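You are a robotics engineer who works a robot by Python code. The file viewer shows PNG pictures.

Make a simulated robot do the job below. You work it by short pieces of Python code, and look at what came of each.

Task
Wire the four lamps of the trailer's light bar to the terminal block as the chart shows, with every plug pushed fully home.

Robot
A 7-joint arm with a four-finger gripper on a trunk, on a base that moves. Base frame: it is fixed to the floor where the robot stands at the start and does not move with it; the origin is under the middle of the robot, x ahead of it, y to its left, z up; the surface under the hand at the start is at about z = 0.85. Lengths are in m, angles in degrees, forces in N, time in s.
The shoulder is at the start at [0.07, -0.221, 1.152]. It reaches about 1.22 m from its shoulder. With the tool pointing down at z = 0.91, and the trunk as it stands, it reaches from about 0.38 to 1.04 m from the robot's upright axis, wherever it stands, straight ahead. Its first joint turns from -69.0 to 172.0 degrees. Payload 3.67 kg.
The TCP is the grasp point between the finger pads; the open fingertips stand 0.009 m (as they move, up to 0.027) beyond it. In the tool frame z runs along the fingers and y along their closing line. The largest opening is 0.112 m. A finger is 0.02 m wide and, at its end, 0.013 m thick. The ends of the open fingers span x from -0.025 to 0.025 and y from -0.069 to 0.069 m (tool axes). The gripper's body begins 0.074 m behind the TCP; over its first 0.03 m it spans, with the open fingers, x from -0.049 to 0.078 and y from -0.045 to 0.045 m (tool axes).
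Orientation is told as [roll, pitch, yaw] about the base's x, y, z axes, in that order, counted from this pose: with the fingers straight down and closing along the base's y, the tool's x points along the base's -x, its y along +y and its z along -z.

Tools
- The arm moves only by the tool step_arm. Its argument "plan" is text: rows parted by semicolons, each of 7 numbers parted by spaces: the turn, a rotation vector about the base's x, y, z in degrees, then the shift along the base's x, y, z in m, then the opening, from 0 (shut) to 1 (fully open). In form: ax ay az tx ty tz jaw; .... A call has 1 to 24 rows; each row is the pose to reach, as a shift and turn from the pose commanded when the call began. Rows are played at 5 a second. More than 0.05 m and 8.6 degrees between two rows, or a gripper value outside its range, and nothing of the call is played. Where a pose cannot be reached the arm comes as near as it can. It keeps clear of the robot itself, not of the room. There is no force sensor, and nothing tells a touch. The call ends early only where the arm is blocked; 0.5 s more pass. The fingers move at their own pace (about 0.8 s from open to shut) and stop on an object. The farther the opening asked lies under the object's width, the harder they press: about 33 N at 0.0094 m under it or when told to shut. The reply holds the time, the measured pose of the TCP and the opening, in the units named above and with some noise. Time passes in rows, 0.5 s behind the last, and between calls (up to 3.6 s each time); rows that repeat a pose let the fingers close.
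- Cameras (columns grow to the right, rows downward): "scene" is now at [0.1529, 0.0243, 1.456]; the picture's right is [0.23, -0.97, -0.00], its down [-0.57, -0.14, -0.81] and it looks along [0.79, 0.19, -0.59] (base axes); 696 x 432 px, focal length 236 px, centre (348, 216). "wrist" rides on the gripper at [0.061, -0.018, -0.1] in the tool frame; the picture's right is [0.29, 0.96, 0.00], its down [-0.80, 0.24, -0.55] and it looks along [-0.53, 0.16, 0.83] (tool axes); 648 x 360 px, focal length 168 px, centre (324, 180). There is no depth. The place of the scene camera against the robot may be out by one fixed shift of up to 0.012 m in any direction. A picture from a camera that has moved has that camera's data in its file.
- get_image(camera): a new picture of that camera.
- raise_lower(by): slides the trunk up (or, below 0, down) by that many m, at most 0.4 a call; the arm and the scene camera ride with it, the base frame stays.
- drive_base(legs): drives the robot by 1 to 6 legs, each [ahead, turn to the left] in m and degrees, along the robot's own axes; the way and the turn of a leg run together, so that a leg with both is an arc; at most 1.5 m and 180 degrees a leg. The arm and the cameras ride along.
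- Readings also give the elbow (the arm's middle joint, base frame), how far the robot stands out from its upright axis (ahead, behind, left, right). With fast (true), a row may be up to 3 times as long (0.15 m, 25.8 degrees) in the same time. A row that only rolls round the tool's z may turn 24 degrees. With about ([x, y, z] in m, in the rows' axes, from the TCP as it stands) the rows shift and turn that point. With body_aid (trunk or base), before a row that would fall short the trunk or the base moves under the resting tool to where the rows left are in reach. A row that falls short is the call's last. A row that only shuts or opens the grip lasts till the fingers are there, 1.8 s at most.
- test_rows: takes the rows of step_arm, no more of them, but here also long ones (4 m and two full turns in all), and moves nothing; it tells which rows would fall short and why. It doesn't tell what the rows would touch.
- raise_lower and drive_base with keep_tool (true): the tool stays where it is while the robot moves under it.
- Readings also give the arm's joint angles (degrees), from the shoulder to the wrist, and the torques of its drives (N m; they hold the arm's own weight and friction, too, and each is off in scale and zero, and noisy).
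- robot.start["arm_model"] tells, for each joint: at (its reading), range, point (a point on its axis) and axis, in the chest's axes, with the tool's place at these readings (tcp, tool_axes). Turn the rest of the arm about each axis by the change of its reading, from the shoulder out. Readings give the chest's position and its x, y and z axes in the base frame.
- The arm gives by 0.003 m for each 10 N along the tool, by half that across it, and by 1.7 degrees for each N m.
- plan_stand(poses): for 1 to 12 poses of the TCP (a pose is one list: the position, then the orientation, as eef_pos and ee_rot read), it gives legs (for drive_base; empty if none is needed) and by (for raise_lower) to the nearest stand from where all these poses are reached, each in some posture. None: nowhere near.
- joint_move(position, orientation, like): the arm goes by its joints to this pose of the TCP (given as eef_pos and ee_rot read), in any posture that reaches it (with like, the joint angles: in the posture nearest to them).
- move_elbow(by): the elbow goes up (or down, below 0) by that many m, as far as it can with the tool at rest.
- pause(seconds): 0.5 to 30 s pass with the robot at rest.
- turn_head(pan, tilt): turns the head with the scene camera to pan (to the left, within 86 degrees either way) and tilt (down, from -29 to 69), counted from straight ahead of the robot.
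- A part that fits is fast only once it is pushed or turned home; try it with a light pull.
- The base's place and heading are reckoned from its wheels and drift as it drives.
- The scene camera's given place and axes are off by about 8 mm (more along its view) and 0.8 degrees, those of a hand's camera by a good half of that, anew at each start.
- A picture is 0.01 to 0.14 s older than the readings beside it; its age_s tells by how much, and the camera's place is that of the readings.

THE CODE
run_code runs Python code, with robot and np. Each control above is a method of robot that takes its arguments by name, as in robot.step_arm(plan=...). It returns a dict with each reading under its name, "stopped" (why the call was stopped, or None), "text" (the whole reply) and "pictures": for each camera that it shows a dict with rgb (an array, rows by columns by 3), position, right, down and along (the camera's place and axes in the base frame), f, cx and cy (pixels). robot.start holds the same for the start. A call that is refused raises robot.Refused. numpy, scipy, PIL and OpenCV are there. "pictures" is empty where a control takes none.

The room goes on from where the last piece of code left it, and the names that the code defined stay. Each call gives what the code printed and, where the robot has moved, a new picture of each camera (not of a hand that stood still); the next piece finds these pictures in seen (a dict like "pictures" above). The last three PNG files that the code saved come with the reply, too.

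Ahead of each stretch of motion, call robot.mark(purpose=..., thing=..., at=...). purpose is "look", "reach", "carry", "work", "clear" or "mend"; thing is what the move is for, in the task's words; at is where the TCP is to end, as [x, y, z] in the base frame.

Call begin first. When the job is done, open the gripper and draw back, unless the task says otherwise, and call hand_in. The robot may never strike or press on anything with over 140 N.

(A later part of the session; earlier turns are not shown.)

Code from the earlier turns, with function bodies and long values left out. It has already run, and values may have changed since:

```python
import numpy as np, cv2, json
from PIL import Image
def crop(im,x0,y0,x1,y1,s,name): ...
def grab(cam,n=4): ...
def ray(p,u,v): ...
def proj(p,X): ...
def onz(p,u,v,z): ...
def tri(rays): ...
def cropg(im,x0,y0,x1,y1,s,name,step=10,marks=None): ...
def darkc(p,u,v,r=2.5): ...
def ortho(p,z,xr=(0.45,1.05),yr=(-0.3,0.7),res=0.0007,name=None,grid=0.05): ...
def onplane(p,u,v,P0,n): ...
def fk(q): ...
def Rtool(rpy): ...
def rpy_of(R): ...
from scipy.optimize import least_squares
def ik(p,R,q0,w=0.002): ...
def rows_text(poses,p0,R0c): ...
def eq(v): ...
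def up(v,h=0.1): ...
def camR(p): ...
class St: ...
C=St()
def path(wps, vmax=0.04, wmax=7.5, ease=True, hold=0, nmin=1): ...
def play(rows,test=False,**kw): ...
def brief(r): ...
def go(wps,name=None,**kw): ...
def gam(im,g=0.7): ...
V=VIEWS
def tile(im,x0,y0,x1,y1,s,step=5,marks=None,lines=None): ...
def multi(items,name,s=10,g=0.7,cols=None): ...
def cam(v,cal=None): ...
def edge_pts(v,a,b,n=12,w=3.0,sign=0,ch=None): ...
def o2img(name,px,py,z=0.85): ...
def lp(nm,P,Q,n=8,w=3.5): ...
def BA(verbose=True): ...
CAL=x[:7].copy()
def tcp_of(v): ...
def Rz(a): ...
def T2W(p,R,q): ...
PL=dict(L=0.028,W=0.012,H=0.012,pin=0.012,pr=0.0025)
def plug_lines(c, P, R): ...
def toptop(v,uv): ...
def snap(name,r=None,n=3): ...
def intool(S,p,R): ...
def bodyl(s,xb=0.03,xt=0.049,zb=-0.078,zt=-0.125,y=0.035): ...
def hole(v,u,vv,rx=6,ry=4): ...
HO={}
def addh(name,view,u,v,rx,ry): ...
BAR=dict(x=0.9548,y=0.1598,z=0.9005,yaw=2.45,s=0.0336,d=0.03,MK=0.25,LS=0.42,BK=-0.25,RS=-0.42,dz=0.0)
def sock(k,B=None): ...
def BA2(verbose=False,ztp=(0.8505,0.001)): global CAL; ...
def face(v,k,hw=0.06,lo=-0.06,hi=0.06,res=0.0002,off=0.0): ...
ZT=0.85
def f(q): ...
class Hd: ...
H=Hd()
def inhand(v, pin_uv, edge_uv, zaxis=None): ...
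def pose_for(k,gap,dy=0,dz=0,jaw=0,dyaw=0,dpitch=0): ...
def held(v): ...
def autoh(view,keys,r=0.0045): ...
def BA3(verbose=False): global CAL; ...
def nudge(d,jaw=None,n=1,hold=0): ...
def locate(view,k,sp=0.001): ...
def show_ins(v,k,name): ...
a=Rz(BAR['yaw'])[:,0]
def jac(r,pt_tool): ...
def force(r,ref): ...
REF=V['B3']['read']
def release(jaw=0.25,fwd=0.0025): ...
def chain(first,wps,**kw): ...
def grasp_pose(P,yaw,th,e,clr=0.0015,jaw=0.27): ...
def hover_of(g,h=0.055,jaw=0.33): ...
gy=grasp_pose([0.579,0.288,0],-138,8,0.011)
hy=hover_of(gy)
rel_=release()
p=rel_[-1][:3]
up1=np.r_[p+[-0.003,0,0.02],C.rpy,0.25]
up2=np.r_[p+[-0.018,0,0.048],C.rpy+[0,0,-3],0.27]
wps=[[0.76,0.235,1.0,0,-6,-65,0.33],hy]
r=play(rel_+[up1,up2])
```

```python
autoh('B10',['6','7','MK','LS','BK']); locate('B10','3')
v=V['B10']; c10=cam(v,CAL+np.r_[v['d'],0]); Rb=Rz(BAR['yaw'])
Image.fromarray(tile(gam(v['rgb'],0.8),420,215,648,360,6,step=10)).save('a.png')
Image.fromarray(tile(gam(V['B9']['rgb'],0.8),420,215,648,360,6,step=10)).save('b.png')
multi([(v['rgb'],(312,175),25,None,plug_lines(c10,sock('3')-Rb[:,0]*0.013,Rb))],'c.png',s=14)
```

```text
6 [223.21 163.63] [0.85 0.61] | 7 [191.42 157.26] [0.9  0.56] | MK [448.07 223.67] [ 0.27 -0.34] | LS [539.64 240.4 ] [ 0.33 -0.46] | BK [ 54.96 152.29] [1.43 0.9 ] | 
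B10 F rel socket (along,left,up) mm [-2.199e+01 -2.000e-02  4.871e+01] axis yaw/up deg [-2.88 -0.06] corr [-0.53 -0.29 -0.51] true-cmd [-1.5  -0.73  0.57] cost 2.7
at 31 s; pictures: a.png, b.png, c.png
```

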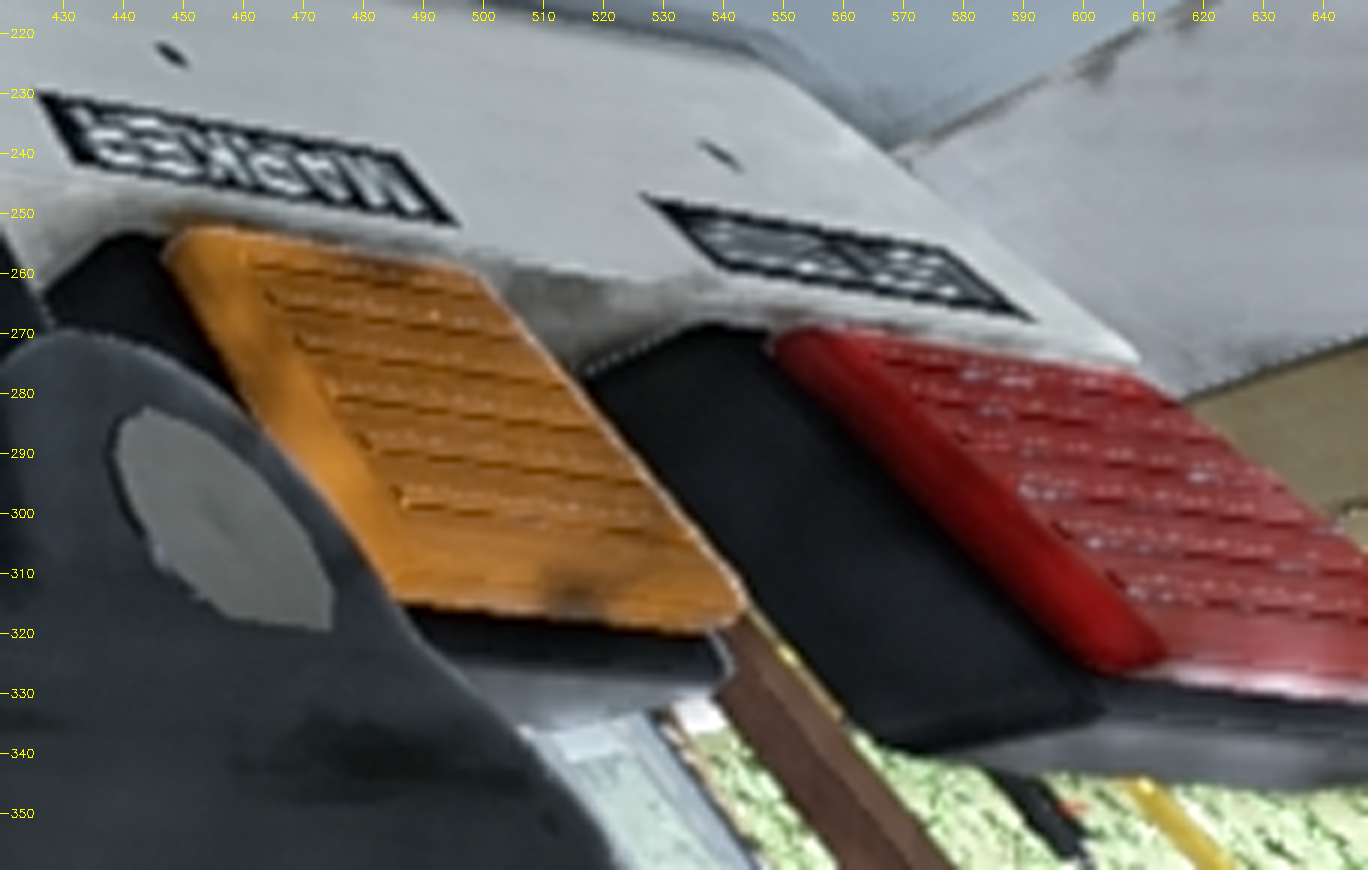

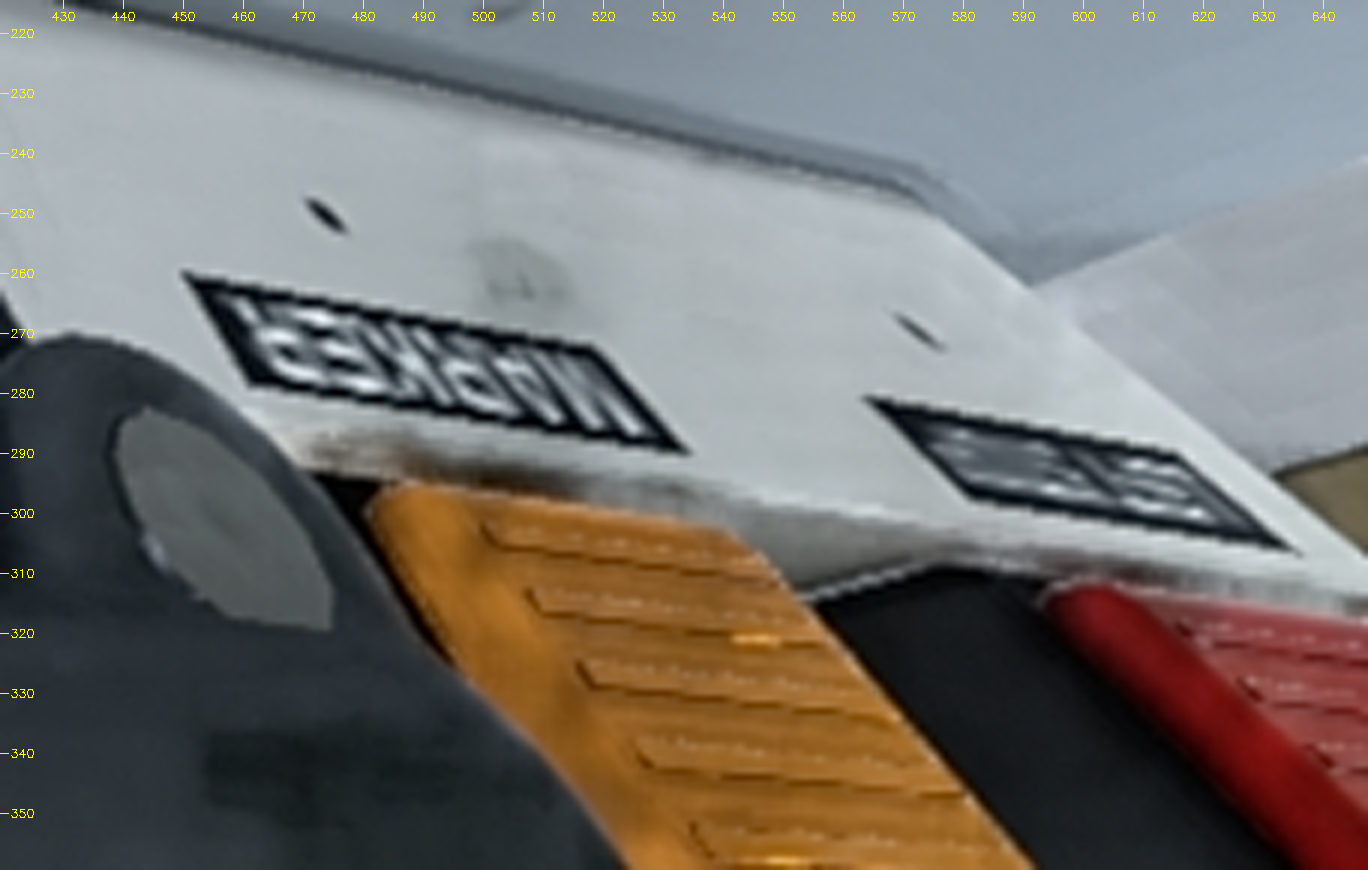

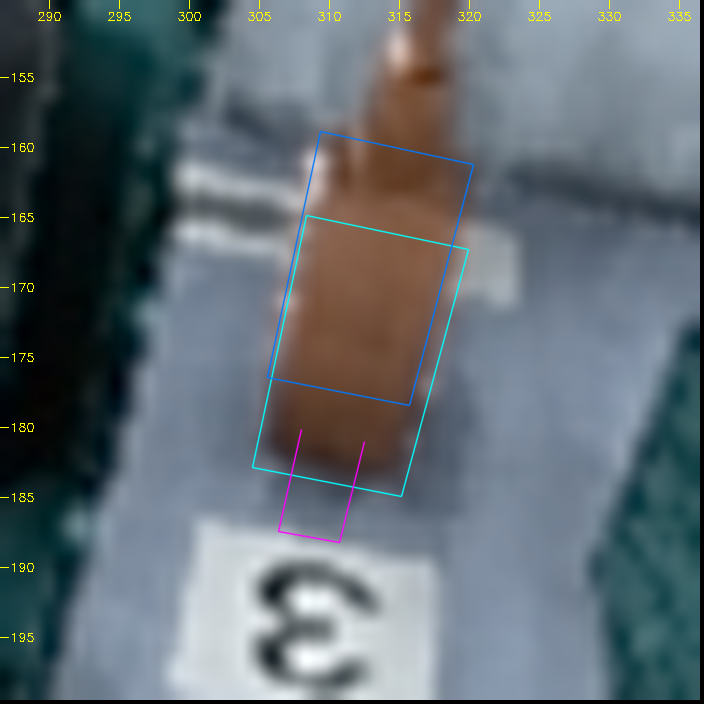

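```python
c9=cam(V['B9'],CAL+np.r_[V['B9']['d'],0])
for ua,ub in [((498.5,260),(541.5,303)),((465,265.5),(509.5,316.5)),((470,272.7),(518.3,329)),((476,281),(527.5,342)),((482,289.3),(537,355.5)),((426,229.8),(449.5,259.7)),((495.8,252.2),(534.7,290.2))]:
    X,e=tri([ray(c10,*ua),ray(c9,*ub)]); print((Rb.T@(X-sock('MK'))*1000).round(1),np.round(e,4))
for uv in [(544,315),(537,320),(485,314.5),(541.5,326)]:
    print(uv,[(Rb.T@(onplane(c10,*uv,sock('MK')+Rb[:,0]*o,Rb[:,0])-sock('MK'))*1000).round(1) for o in(-0.003,0,0.003)])
```

```text
[-3.4 36.1 52. ] [0. 0.]
[ -7.2 -28.9  68.7] [0.0001 0.0001]
[ -7.9 -29.7  76.9] [0. 0.]
[ -6.  -26.4  84.2] [0.0001 0.0001]
[ -4.6 -23.9  91.3] [0.0002 0.0002]
[  4.8 -42.3  15.3] [0.0003 0.0003]
[-1.5 46.6 38.9] [0.0001 0.0001]
(544, 315) [array([ -3. ,  36.9, 107.8]), array([  0. ,  42. , 106.7]), array([  3. ,  47.2, 105.6])]
(537, 320) [array([ -3. ,  22. , 112.7]), array([  0. ,  26.9, 111.7]), array([  3. ,  31.8, 110.8])]
(485, 314.5) [array([ -3. , -37.5, 112.7]), array([ -0. , -33.8, 111.7]), array([  3. , -30.1, 110.8])]
(541.5, 326) [array([ -3. ,  21.8, 117.2]), array([ -0. ,  26.6, 116.3]), array([  3. ,  31.5, 115.4])]
at 31 s; pictures: none, as the robot has not moved
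```

```python
gy=grasp_pose([0.579,0.288,0],-138,8,0.012); hy=hover_of(gy)
robot.mark(purpose='reach',thing='yellow lead, first plug',at=list(gy[:3]))
r=go([[0.76,0.235,0.99,0,-6,-65,0.33],hy],'C1')
v=V['C1']; P=np.array([0.579,0.288,ZT+0.0065])
multi([(v['rgb'],proj(cam(v),P),30,None,plug_lines(cam(v),P,Rz(-138))),(v['rgb'],proj(cam(v),P),30)],'a.png',s=12,g=0.8)
```

```text
20 rows
t 35.4 pos [0.599, 0.3033, 0.9353] rot [0.2, -7.9, -138.3] gap 0.0361 err mm [-0.7 -3.4 -1.2] q [151.8, -13.9, -14.2, 138.4, 33.6, -27.4, 119.5] tau [26.9, 6.72, -5.77, -8.48, -0.31, -0.36, -0.25] stop None
C1 settled [0.5994 0.3054 0.9354] [ 1.2000e-01 -7.9300e+00 -1.3825e+02] err mm [-0.3 -1.2 -1.1] deg [-0.04 -0.13 -0.24]
at 35 s; pictures: scene, wrist, a.png
```

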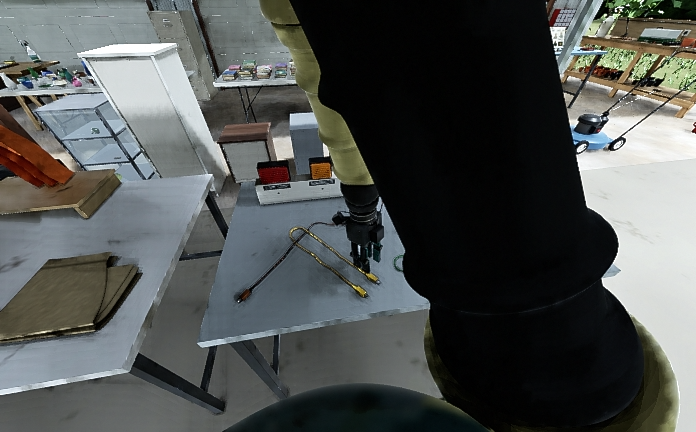

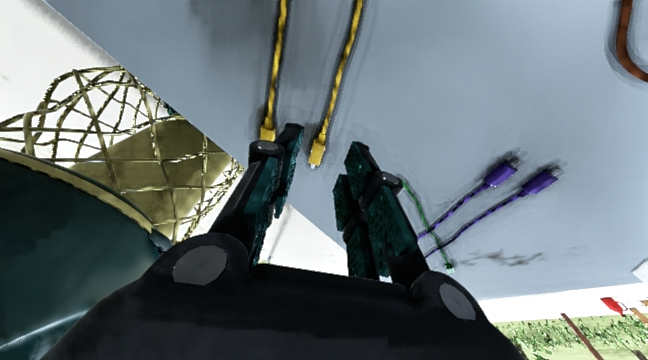

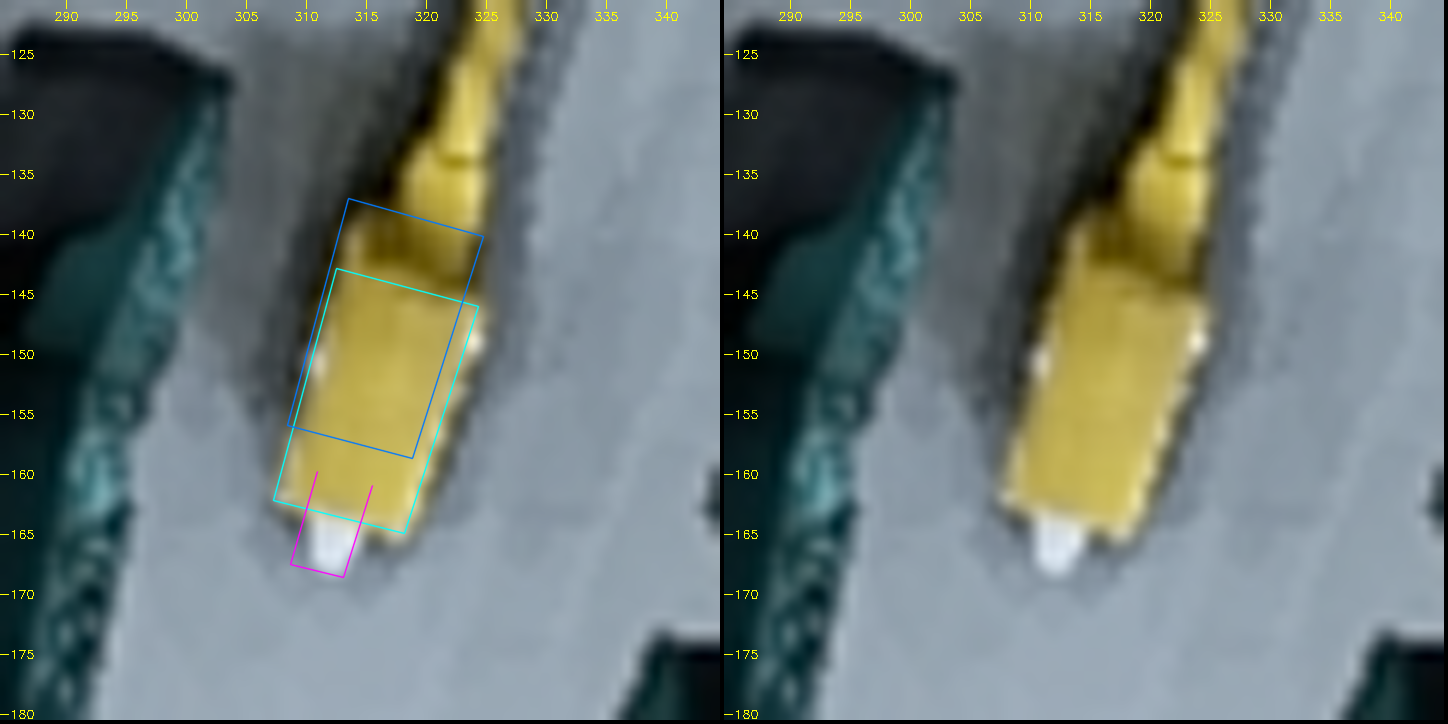

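```python
def plug_from(v,pts):
    # top-face corners: rear-left, rear-right, front-right, front-left in the picture
    Q=np.array([onz(cam(v),*uv,ZT+PL['H']) for uv in pts]); d=Q[2]+Q[3]-Q[0]-Q[1]; yaw=np.degrees(np.arctan2(d[1],d[0]))
    F=(Q[2]+Q[3])/2; P=Q.mean(0); a=Rz(yaw)[:,0]; P=P+a*((F-P)@a-PL['L']/2); P[2]=ZT+PL['H']/2
    print('plug',P.round(4),round(yaw,1),'sides',np.linalg.norm(np.roll(Q,-1,0)-Q,axis=1).round(4)); return P,yaw
def pick(g,name,jaw=0.25):
    g=np.array(g); g[6]=jaw; rows=path([g],vmax=0.022); c=g.copy(); c[6]=0
    r=play(rows+[g,c]); brief(r); v=snap(name,r)
    multi([(v['rgb'],(312,190),32)],'a.png',s=14,g=0.6); return r
P,yaw=plug_from(V['C1'],[(312.8,142.6),(324.8,145.8),(318.8,165.8),(307.7,162.5)])
g=grasp_pose(P,yaw,8,0.012); print(g.round(4))
r=pick(g,'C2')
```

```text
plug [0.5789 0.2872 0.8565] -136.9 sides [0.0131 0.0274 0.0135 0.0266]
[   0.5993    0.3062    0.8815    0.       -8.     -136.9277    0.27  ]
t 37.1 pos [0.5982, 0.305, 0.8808] rot [0.3, -8.2, -137.2] gap 0.0131 err mm [-1.1 -1.2 -0.7] q [145.2, -10.5, -12.0, 137.9, 35.8, -19.9, 117.3] tau [29.68, 5.7, -3.78, -4.94, -0.12, -0.18, -0.3] stop None
C2 settled [0.5988 0.3059 0.8813] [ 2.0000e-02 -8.2200e+00 -1.3715e+02] err mm [-0.4 -0.3 -0.3] deg [-0.16  0.14 -0.22]
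at 37 s; pictures: scene, wrist, a.png
```

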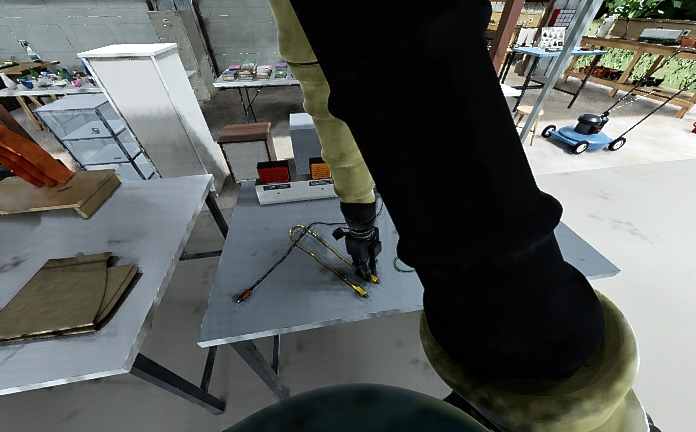

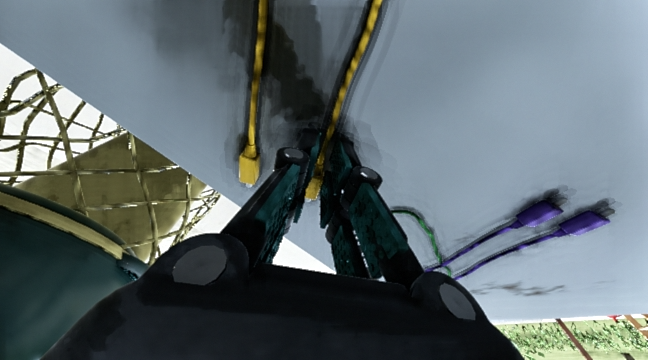

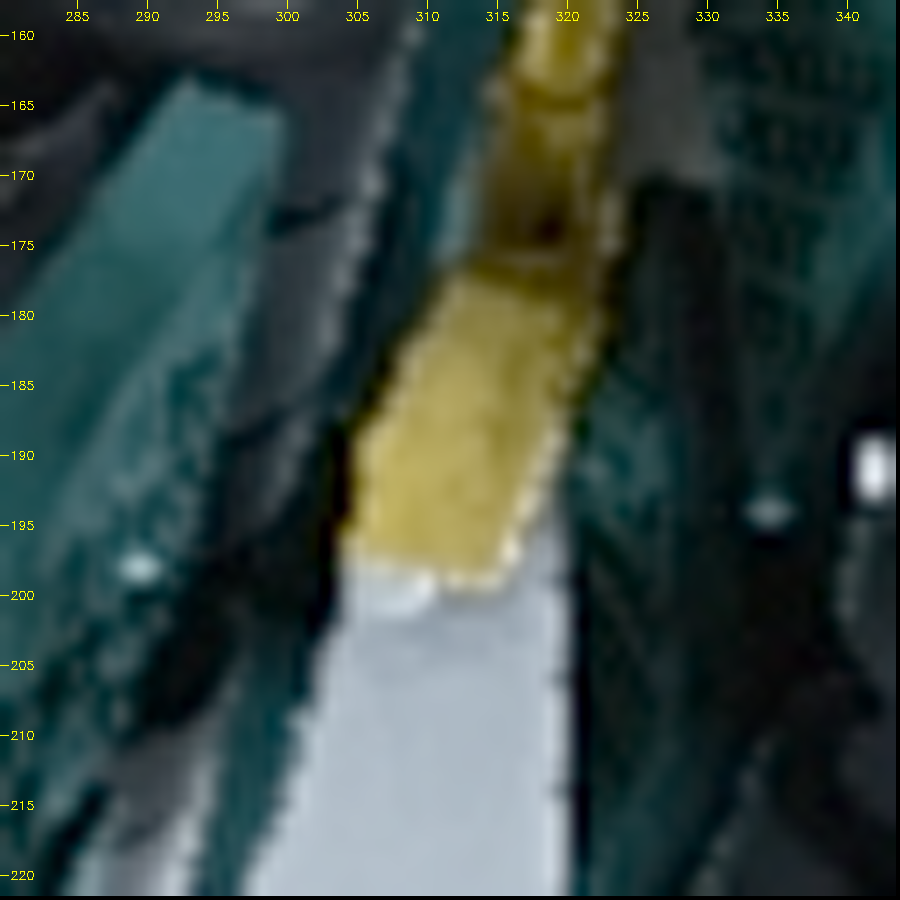

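```python
def inhand(v,pin_uv,edge_uv):
    p,R=tcp_of(v); c=cam(v); zs=np.mean([p[2],v['read']['eef_pos'][2],v['cmd'][2]-0.0005]); dz=zs-p[2]
    c=dict(c); c['position']=c['position']+[0,0,dz]; p=p+[0,0,dz]; za=ZT+PL['H']/2
    yaw=rpy_of(R)[2]; Rp=Rz(yaw); a=Rp[:,0]
    tip=onz(c,*pin_uv,za+0.0012); E=onz(c,*edge_uv,za+PL['H']/2)
    tip[2]=za; F=tip-a*((tip-E)@a)
    H.F=R.T@(F-p); y=H.F[1]; H.F[1]=0
    ax=R.T@a; ax[1]=0; ax/=np.linalg.norm(ax); lf=np.array([0,1.,0]); H.R=np.array([ax,lf,np.cross(ax,lf)]).T
    print('F tool',H.F.round(4),'seen y',round(y,4),'pin',round((tip-E)@a,4),'axis',ax.round(3),'det',np.linalg.det(H.R).round(2),'dz',round(dz,4))
inhand(V['C2'],(307.7,201.9),(310,198.9))
DZ=-0.0004
def approach(k,gap=0.022): 
    w=pose_for(k,gap,dz=DZ+0.0004,dpitch=-0.4); return w
w=approach('LS'); mid=pose_for('LS',0.065,dy=-0.010,dz=0.018); mid[5]-=5
p=C.p.copy()
wps=[[p[0]+0.008,p[1]+0.010,0.945,0,-8,-132,0],[0.71,0.45,1.01,0,-8,-70,0],mid,w]
print(w.round(4),play(path(wps),test=True),len(path(wps)))
robot.mark(purpose='carry',thing='yellow plug to the LEFT STOP lamp',at=list(pose_for('LS',0)[:3]))
r=go(wps,'C3',wmax=8.0)
autoh('C3',['LS','MK']); rel,ax=locate('C3','LS'); show_ins(V['C3'],'LS','a.png')
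Image.fromarray(V['C3']['rgb'].astype(np.uint8)).resize((1620,900),Image.LANCZOS).save('b.png')
```

```text
F tool [-0.0361  0.      0.03  ] seen y 0.0014 pin 0.0109 axis [-0.99   0.     0.143] det 1.0 dz -0.0002
[ 0.9081  0.5765  0.924  -0.     -8.6154  2.3645  0.    ] every row is in reach 22
21 rows
t 41.8 pos [0.9081, 0.5753, 0.9243] rot [0.1, -8.4, 2.5] gap 0.0131 err mm [-0.  -1.2  0.3] q [132.0, 0.8, 11.9, 91.0, -22.3, -35.8, 42.2] tau [43.18, 4.49, 5.95, -18.63, -0.16, 0.16, -0.29] stop None
C3 settled [0.9084 0.5763 0.9248] [ 0.09 -8.61  2.4 ] err mm [ 0.3 -0.2  0.8] deg [0.09 0.   0.05]
LS [302.8  205.94] [-1.74 -0.67] | MK [114.3  166.01] [0.14 0.16] | 
C3 F rel socket (along,left,up) mm [-23.17   1.99   2.25] axis yaw/up deg [-0.02  0.41] corr [ 2.02  0.36 -1.81] true-cmd [-1.26  1.87  2.25] cost 4.6
at 42 s; pictures: scene, wrist, a.png, b.png
```

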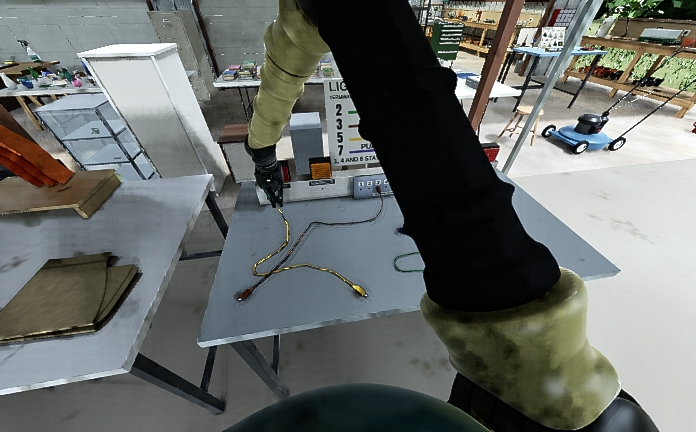

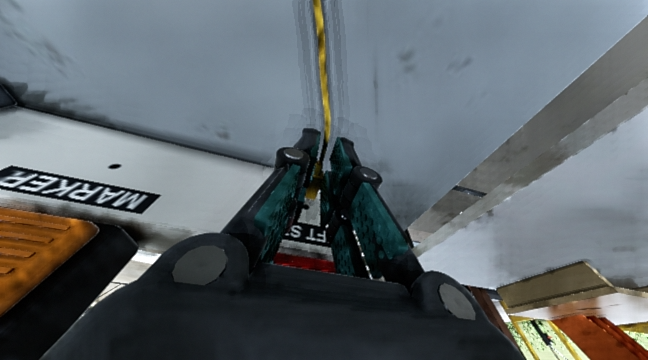

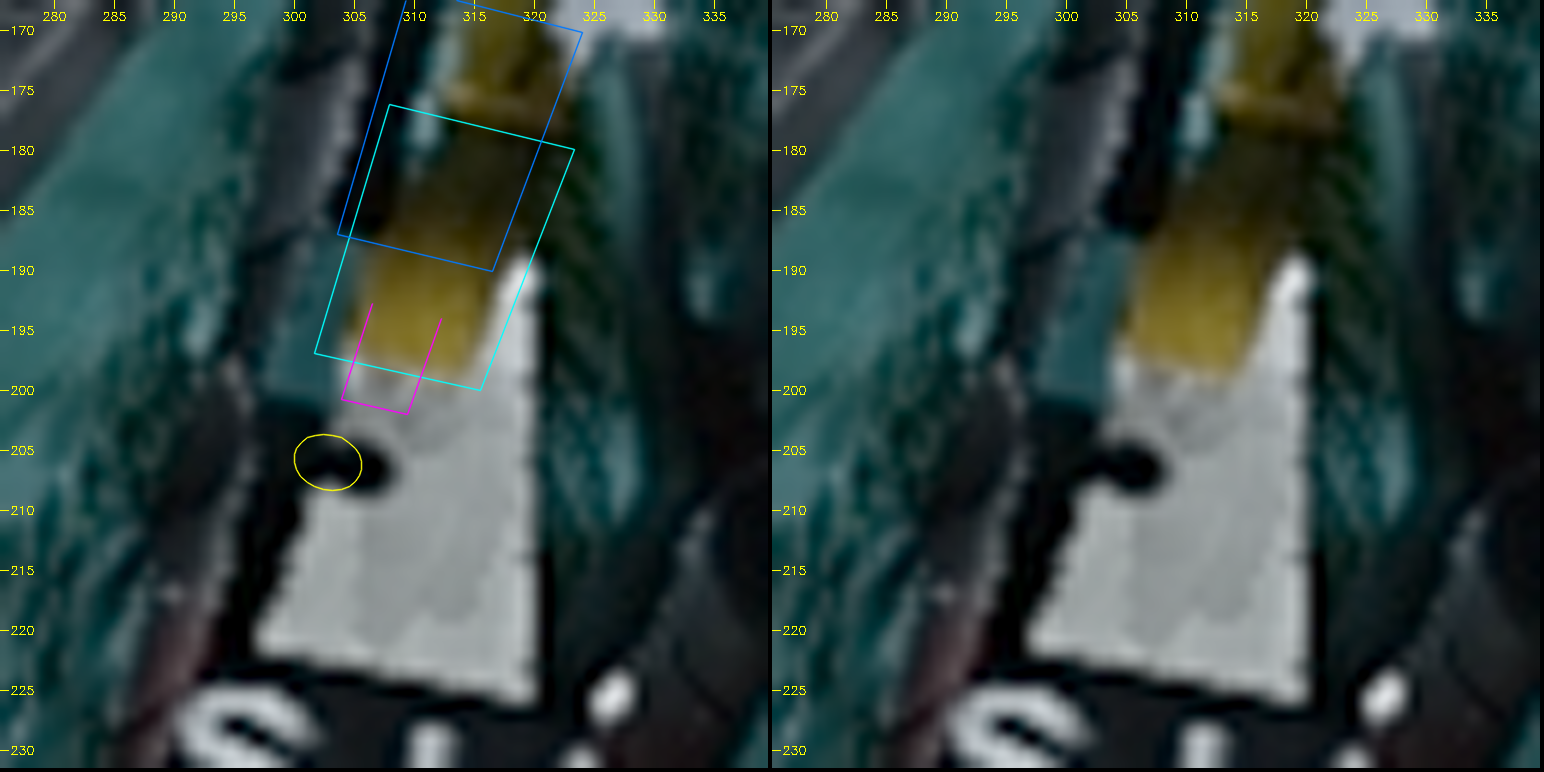

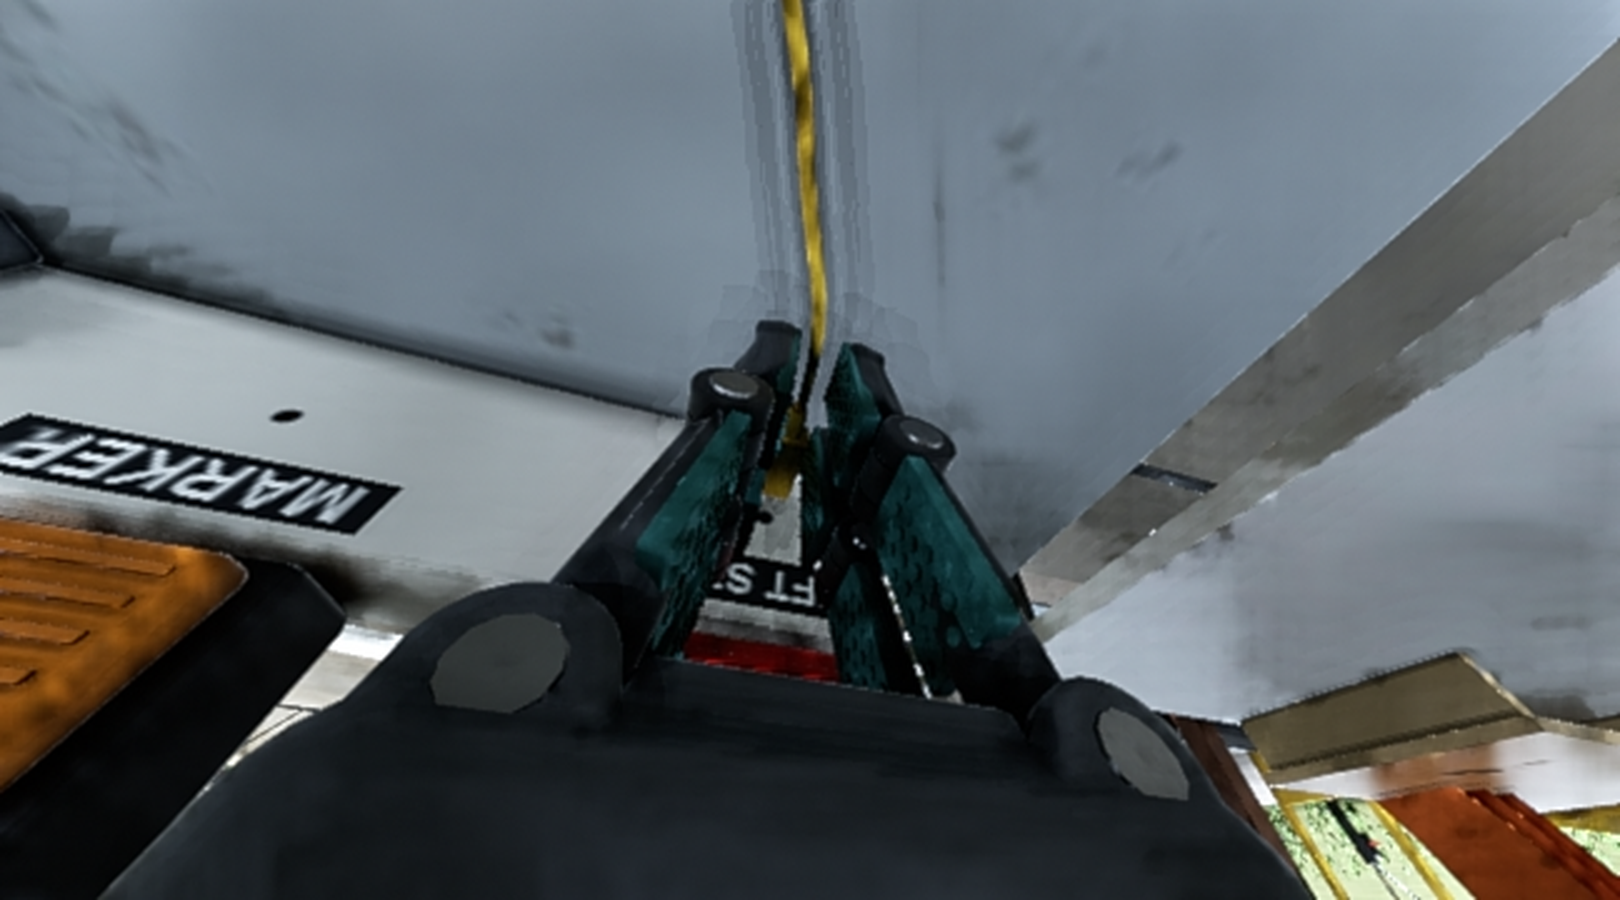

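```python
def fit_hole(view,k,r=0.003,start=None):
    v=V[view]; c=cam(v); Rb=Rz(BAR['yaw']); u0=proj(c,sock(k))
    A=np.array([proj(c,sock(k)+Rb[:,1]*r)-u0,proj(c,sock(k)+np.array([0,0,r]))-u0]).T; Ai=np.linalg.inv(A)
    g=v['rgb'].mean(2); us=np.array(start if start is not None else u0); ui,vi=np.round(us).astype(int)
    ys,xs=np.mgrid[vi-4:vi+6,ui-6:ui+7]; w=g[vi-4:vi+6,ui-6:ui+7]
    m=(xs>303.6-(ys-200)*0.3+1.0)&(xs<319)
    def f(q):
        d=np.hypot(*(Ai@np.array([(xs-q[0]).ravel(),(ys-q[1]).ravel()]))).reshape(xs.shape)
        mod=q[3]+(q[2]-q[3])/(1+np.exp(-(d-q[4])/q[5])); return np.r_[(mod-w)[m]/5,(q[4]-1)/0.03]
    s=least_squares(f,[us[0],us[1],np.percentile(w,80),5,1,0.13],loss='soft_l1'); HO.setdefault(k,{})[view]=s.x[:2]; print(k,view,s.x.round(2),'pred',u0.round(2))
fit_hole('B2','3'); fit_hole('C3','LS'); rel,ax=locate('C3','LS'); show_ins(V['C3'],'LS','a.png')
SC=grab('scene',3); ortho(SC,0.855,xr=(0.45,1.05),yr=(0.1,0.76),res=0.0007,name='b.png')
```

```text
3 B2 [ 3.0603e+02  2.1179e+02  8.6810e+01 -1.6500e+00  1.0200e+00  1.7000e-01] pred [306.29 211.96]
LS C3 [ 3.0543e+02  2.0640e+02  1.0932e+02 -2.1400e+00  1.1200e+00  1.6000e-01] pred [304.54 206.61]
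C3 F rel socket (along,left,up) mm [-20.88  -0.52   0.54] axis yaw/up deg [-0.05  0.41] corr [-0.94  0.22  0.55] true-cmd [ 1.14 -0.53  0.54] cost 1.9
at 42 s; pictures: a.png, b.png
```

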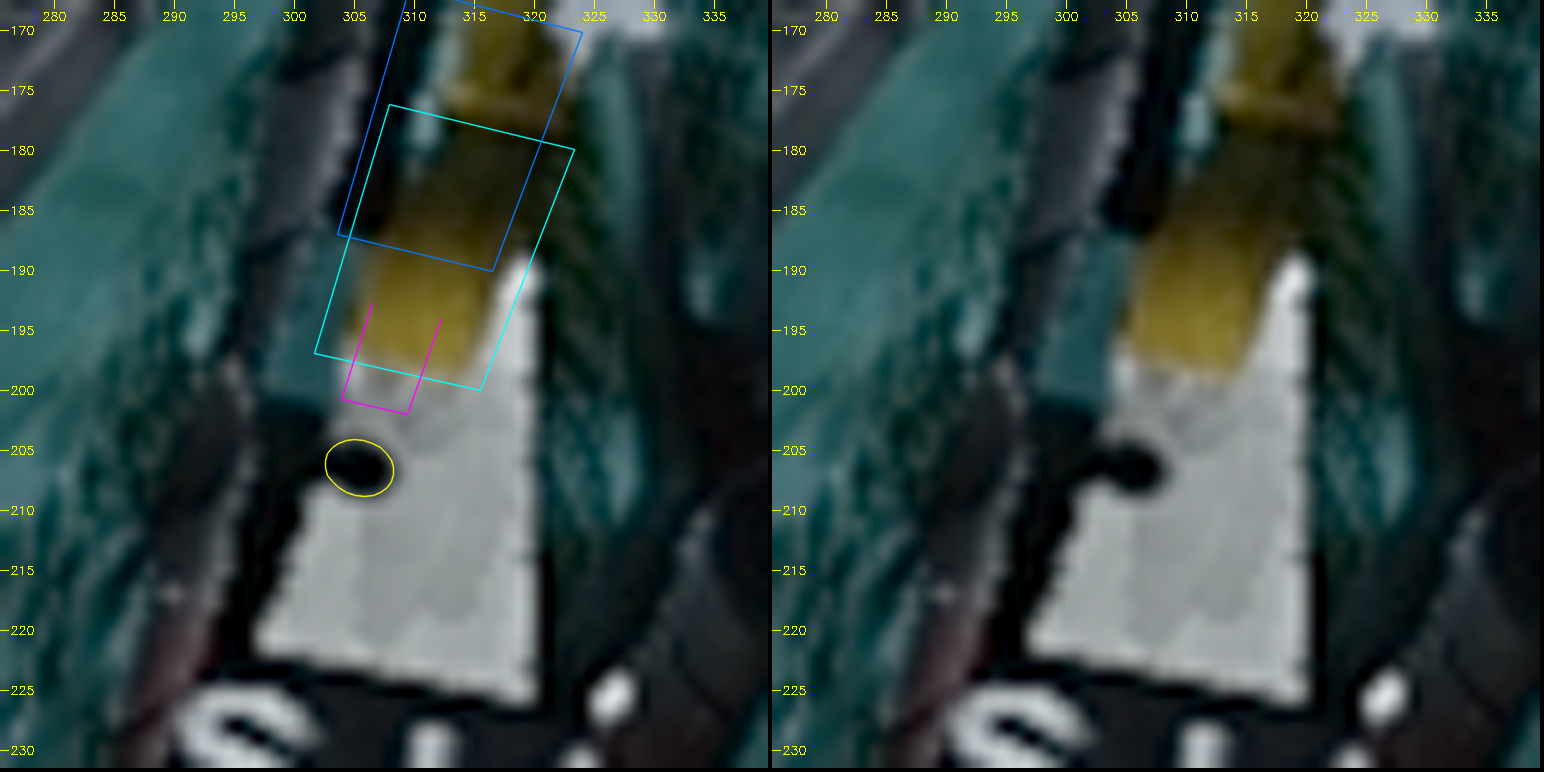

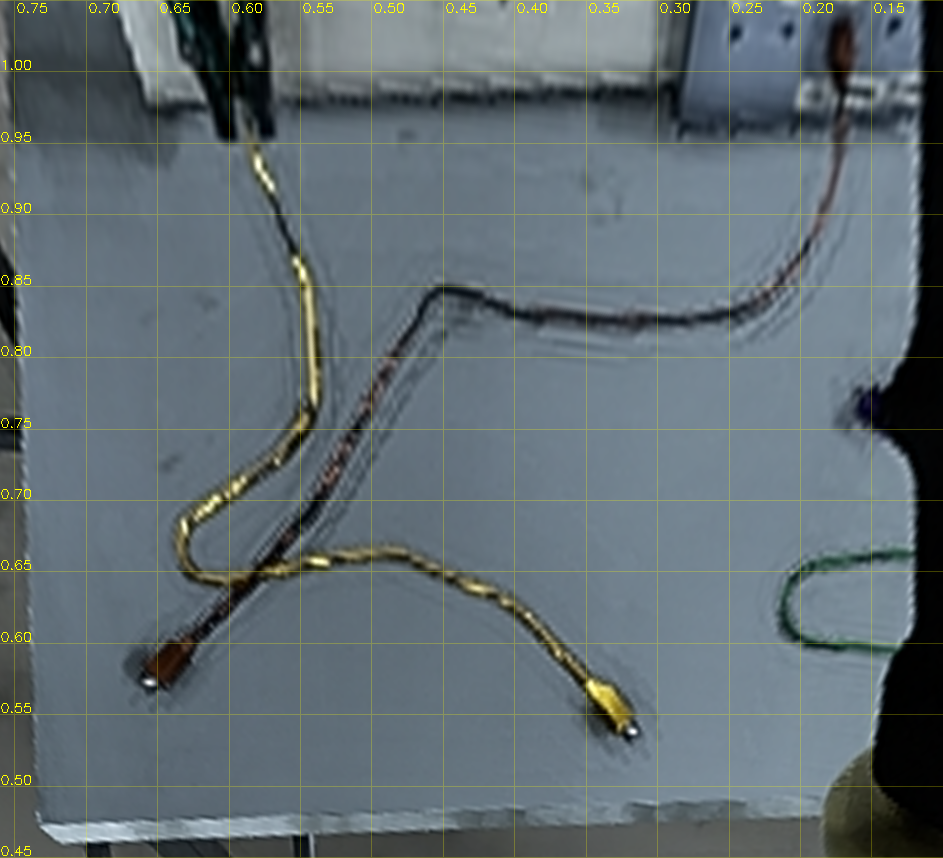

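```python
def along(d_list,lat=0,dz=0):
    Rb=Rz(BAR['yaw']); return [np.r_[C.p+Rb@np.array([d,lat,dz]),C.rpy,C.j] for d in d_list]
def meas(name,k,others,r,ref):
    snap(name,r); F=force(r,ref); autoh(name,others); rel,ax=locate(name,k); return rel,F
def insert(k,rel,pre,others,ref,latgain=0.7):
    robot.mark(purpose='work',thing='push the plug home in '+k,at=list(pose_for(k,0.0015)[:3]))
    d=-rel[0]-0.0065
    r=play(along([d-0.0085,d-0.004,d],lat=-rel[1]*latgain,dz=DZ-rel[2])); brief(r)
    rel2,F=meas(pre+'a',k,others,r,ref)
    if rel2[0]<-0.0108 or F[0]>15:
        print('NOT ENTERED?'); show_ins(V[pre+'a'],k,'a.png'); return None
    r=play(along([0.005,0.010,0.0135],lat=-np.clip(F[1]*0.0002,-0.001,0.001),dz=-np.clip(F[2]*0.0002,-0.001,0.001))); brief(r)
    rel3,F=meas(pre+'b',k,others,r,ref); show_ins(V[pre+'b'],k,'a.png'); return rel3,F
REF=V['C3']['read']
res=insert('LS',rel,'C4',['MK'],REF)
```

```text
t 42.8 pos [0.9214, 0.5764, 0.9247] rot [0.0, -8.5, 2.3] gap 0.0131 err mm [-1.1 -1.1  1.7] q [130.9, 1.1, 11.9, 88.8, -22.1, -37.0, 41.5] tau [45.81, 5.39, 4.83, -20.63, -0.63, 1.24, -0.4] stop None
C4a settled [0.9221 0.5776 0.923 ] [-0.   -8.43  2.29] err mm [-0.4  0.1 -0. ] deg [-0.01  0.18 -0.07]
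force by hand (along,left,up) N [4.7 0.6 1.1] M [ 0.01 -0.02  0.05] res [ 0.56  0.23 -0.39  1.07  0.01  0.04 -0.04]
MK [104.3  154.92] [1.56 0.46] | 
C4a F rel socket (along,left,up) mm [-8.49  0.23 -0.93] axis yaw/up deg [-0.09  0.21] corr [-0.38 -0.24 -0.54] true-cmd [-0.79 -0.09  0.14] cost 0.3
t 43.6 pos [0.9283, 0.5778, 0.9243] rot [-0.1, -7.6, 2.4] gap 0.0131 err mm [-7.7 -0.1  1.5] q [129.9, 2.1, 12.8, 86.9, -22.9, -39.1, 41.1] tau [49.13, 9.37, -1.27, -33.49, -2.42, 4.98, -0.25] stop None
C4b settled [0.9277 0.5773 0.9237] [-0.15 -7.67  2.39] err mm [-8.3 -0.6  0.9] deg [-0.19  0.94  0.  ]
force by hand (along,left,up) N [25.6  0.8 -0.1] M [ 0.06  0.05 -0.09] res [-0.13  0.02 -1.13 -1.02  0.15 -0.01 -0.02]
MK [100.2  147.47] [-0.04 -1.26] | 
C4b F rel socket (along,left,up) mm [-2.12  0.46 -0.51] axis yaw/up deg [ 0.02 -0.52] corr [-0.07  0.85  0.07] true-cmd [-7.61 -0.05  1.29] cost 0.4
at 44 s; pictures: scene, wrist, a.png
```

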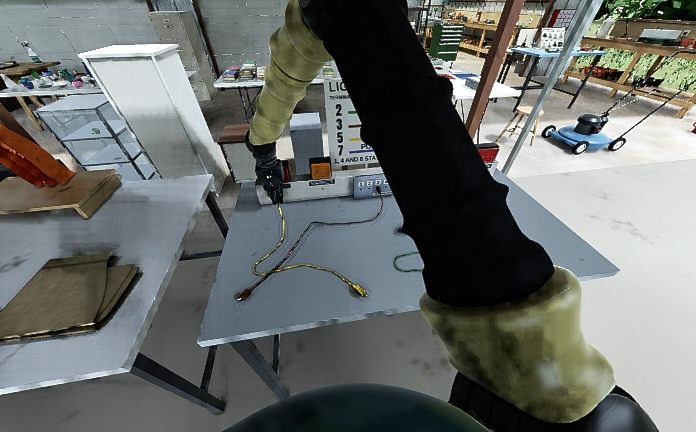

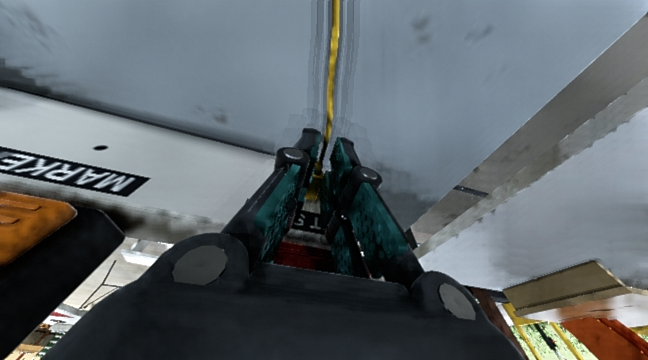

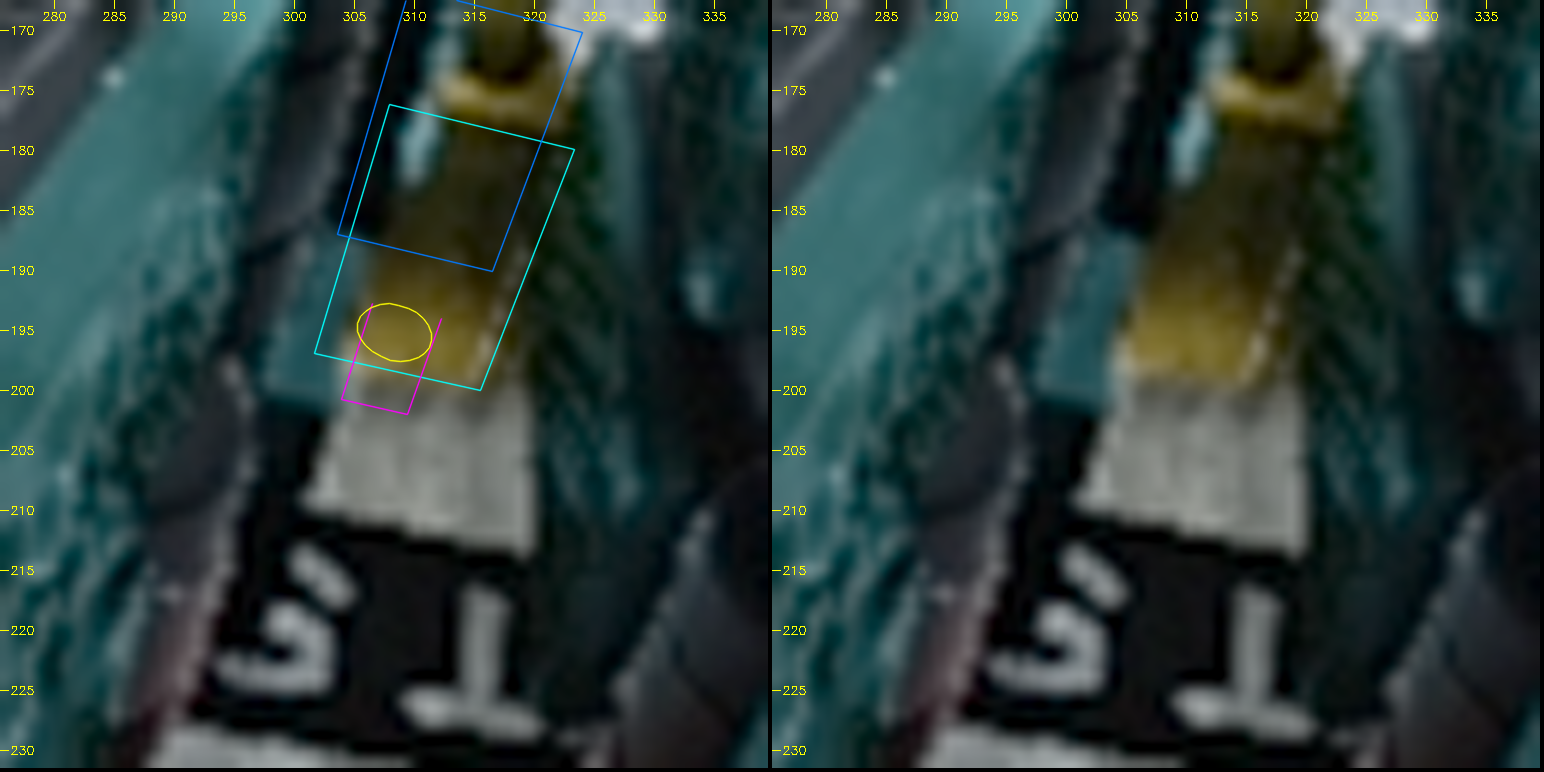

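```python
r=play(along([0.0022])); brief(r); relb,F=meas('C4c','LS',['MK'],r,REF)
def pull(k,name,others,ref,Fnow,target=7.0):
    robot.mark(purpose='work',thing='light pull on the plug in '+k,at=list(C.p-0.012*Rz(BAR['yaw'])[:,0]))
    d=(Fnow+target)/3.5/1000+0.0004
    r=play(along([-d*0.6,-d])); brief(r); return meas(name,k,others,r,ref)
if abs(relb[0]-res[0][0])<0.0005: relp,Fp=pull('LS','C5',['MK'],REF,F[0])
print([HO['MK'][n].round(2) for n in ('C4b','C4c','C5') if n in HO['MK']])
multi([(V[n]['rgb'],(308,200),24) for n in ('C4b','C4c','C5') if n in V],'a.png',s=10,g=0.6)
```

```text
t 44.0 pos [0.9291, 0.5768, 0.9255] rot [-0.1, -7.2, 2.4] gap 0.0131 err mm [-9.1 -1.2  2.7] q [129.7, 2.3, 13.0, 86.5, -22.7, -39.7, 40.8] tau [48.77, 10.82, -2.76, -37.74, -3.25, 6.33, -0.2] stop None
C4c settled [0.9287 0.5773 0.9254] [-0.01 -7.21  2.41] err mm [-9.4 -0.7  2.6] deg [-0.07  1.4   0.04]
force by hand (along,left,up) N [33.6  0.8 -2.1] M [ 0.03  0.06 -0.11] res [-0.69 -0.06 -0.39 -1.81  0.1  -0.05  0.01]
MK [100.35 146.59] [-0.44 -0.44] | 
C4c F rel socket (along,left,up) mm [-1.69  0.56  0.44] axis yaw/up deg [ 0.05 -1.  ] corr [0.08 0.27 0.17] true-cmd [-9.17 -0.09  2.57] cost 0.1
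t 44.8 pos [0.928, 0.5773, 0.9238] rot [0.2, -8.7, 2.4] gap 0.0131 err mm [ 1.8 -0.2  1. ] q [130.5, 1.6, 12.3, 88.0, -23.1, -37.3, 41.7] tau [42.69, 4.36, 5.93, -15.78, 0.12, -0.59, -0.31] stop None
C5 settled [0.928  0.5768 0.9233] [ 0.14 -8.73  2.4 ] err mm [ 1.8 -0.8  0.4] deg [ 0.14 -0.11  0.06]
force by hand (along,left,up) N [-3.6 -0.9 -0. ] M [ 0.02 -0.01  0.03] res [ 0.43  0.21 -0.38  0.77  0.02  0.03 -0.03]
MK [ 99.36 147.09] [-0.12 -1.15] | 
C5 F rel socket (along,left,up) mm [-1.44  0.11 -0.26] axis yaw/up deg [0.07 0.53] corr [-0.05  0.77  0.09] true-cmd [ 2.44 -0.15  0.8 ] cost 0.3
[array([100.2 , 147.47]), array([100.35, 146.59]), array([ 99.36, 147.09])]
at 45 s; pictures: scene, wrist, a.png
```

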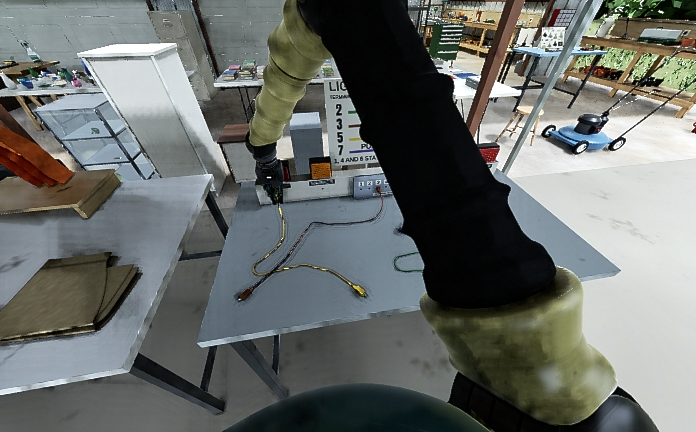

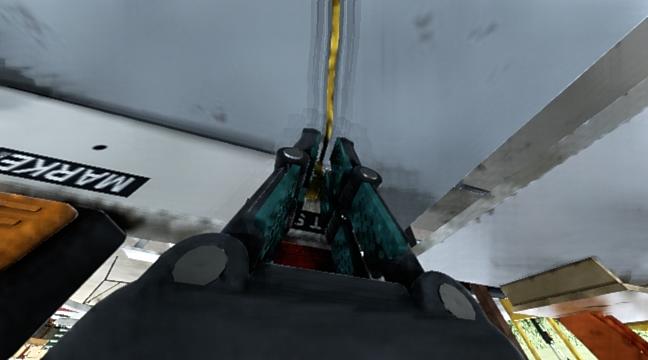

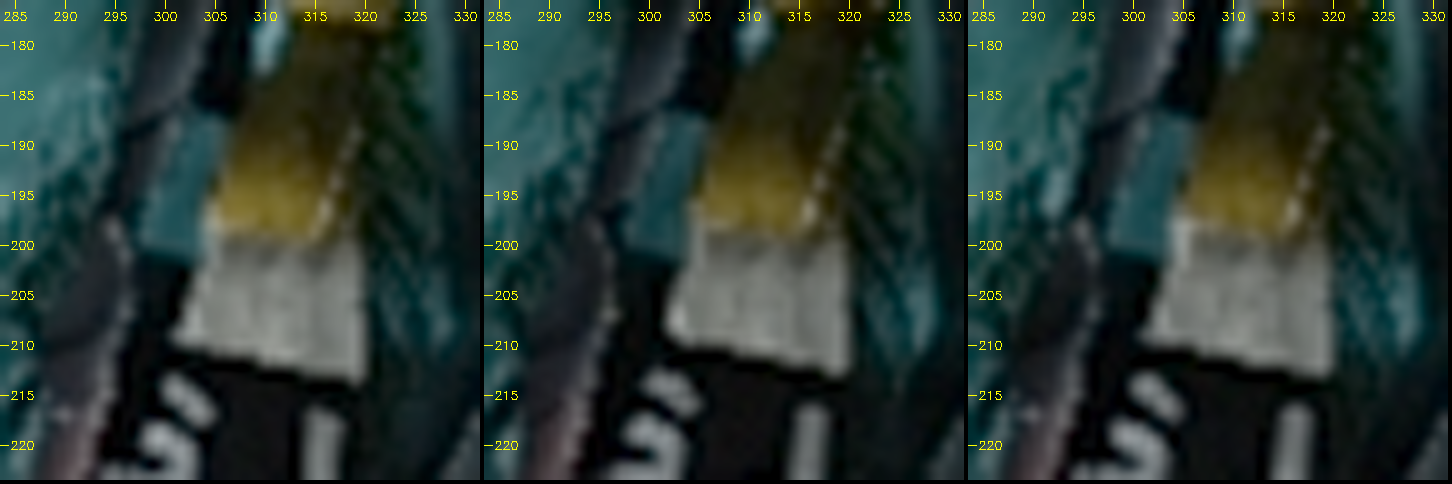

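```python
def leave(name,thing,jaw=0.25,fwd=0.0012,dyaw=0,dy=0):
    rel_=release(jaw,fwd); p=rel_[-1][:3]; Rb=Rz(BAR['yaw'])
    up1=np.r_[p+Rb@[-0.006,0,0.018],C.rpy,jaw]; up2=np.r_[p+Rb@[-0.028,dy,0.042],C.rpy+[0,0,dyaw],max(jaw,0.27)]
    robot.mark(purpose='clear',thing=thing,at=list(up2[:3]))
    r=play(rel_+[up1,up2]); brief(r); return r
r=leave('C6','yellow plug in LEFT STOP',dyaw=3); snap('C6',r)
gb=grasp_pose([0.580,0.641,0],138,8,0.012); hb=hover_of(gb)
robot.mark(purpose='reach',thing='brown lead, second plug',at=list(gb[:3]))
r=go([[0.73,0.60,0.985,0,-8,68,0.33],hb],'D1',wmax=8.0)
v=V['D1']; P=np.array([0.580,0.641,ZT+0.0065])
multi([(v['rgb'],proj(cam(v),P),30,None,plug_lines(cam(v),P,Rz(138))),(v['rgb'],proj(cam(v),P),30)],'a.png',s=12,g=0.6)
autoh('C6',['MK']); locate('C6','LS'); v=V['C6']; c=cam(v,CAL+np.r_[v['d'],0]); Rb=Rz(BAR['yaw'])
multi([(v['rgb'],(310,190),32,None,plug_lines(c,sock('LS')-Rb[:,0]*0.013,Rb)),(v['rgb'],(310,190),32)],'b.png',s=12)
```

```text
t 46.8 pos [0.9003, 0.5748, 0.9639] rot [-0.1, -8.5, 5.3] gap 0.03 err mm [ 0.9 -1.6 -0.9] q [135.4, 2.0, 13.3, 92.5, -23.1, -38.2, 40.0] tau [43.28, 4.77, 6.57, -18.62, -0.18, 0.0, -0.33] stop None
C6 settled [0.9007 0.5742 0.9633] [-0.1  -8.64  5.2 ] err mm [ 1.3 -2.3 -1.6] deg [-0.09 -0.04 -0.18]
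18 rows
t 50.8 pos [0.6003, 0.6212, 0.9367] rot [0.1, -7.9, 138.0] gap 0.036 err mm [-0.4 -1.1  0.2] q [130.6, 18.6, 44.4, 120.4, -56.5, -43.6, -46.8] tau [36.49, 2.92, 18.67, -9.08, 0.11, 0.13, -0.22] stop None
D1 settled [0.6008 0.6226 0.9369] [  0.14  -7.75 137.84] err mm [0.1 0.2 0.4] deg [-0.27 -0.09 -0.14]
MK [148.35 143.28] [-0.65  0.65] | 
C6 F rel socket (along,left,up) mm [-30.02   0.52  38.59] axis yaw/up deg [2.81 0.4 ] corr [ 0.34 -0.6   0.22] true-cmd [ 0.81 -1.64 -2.26] cost 0.3
at 51 s; pictures: scene, wrist, a.png, b.png
```

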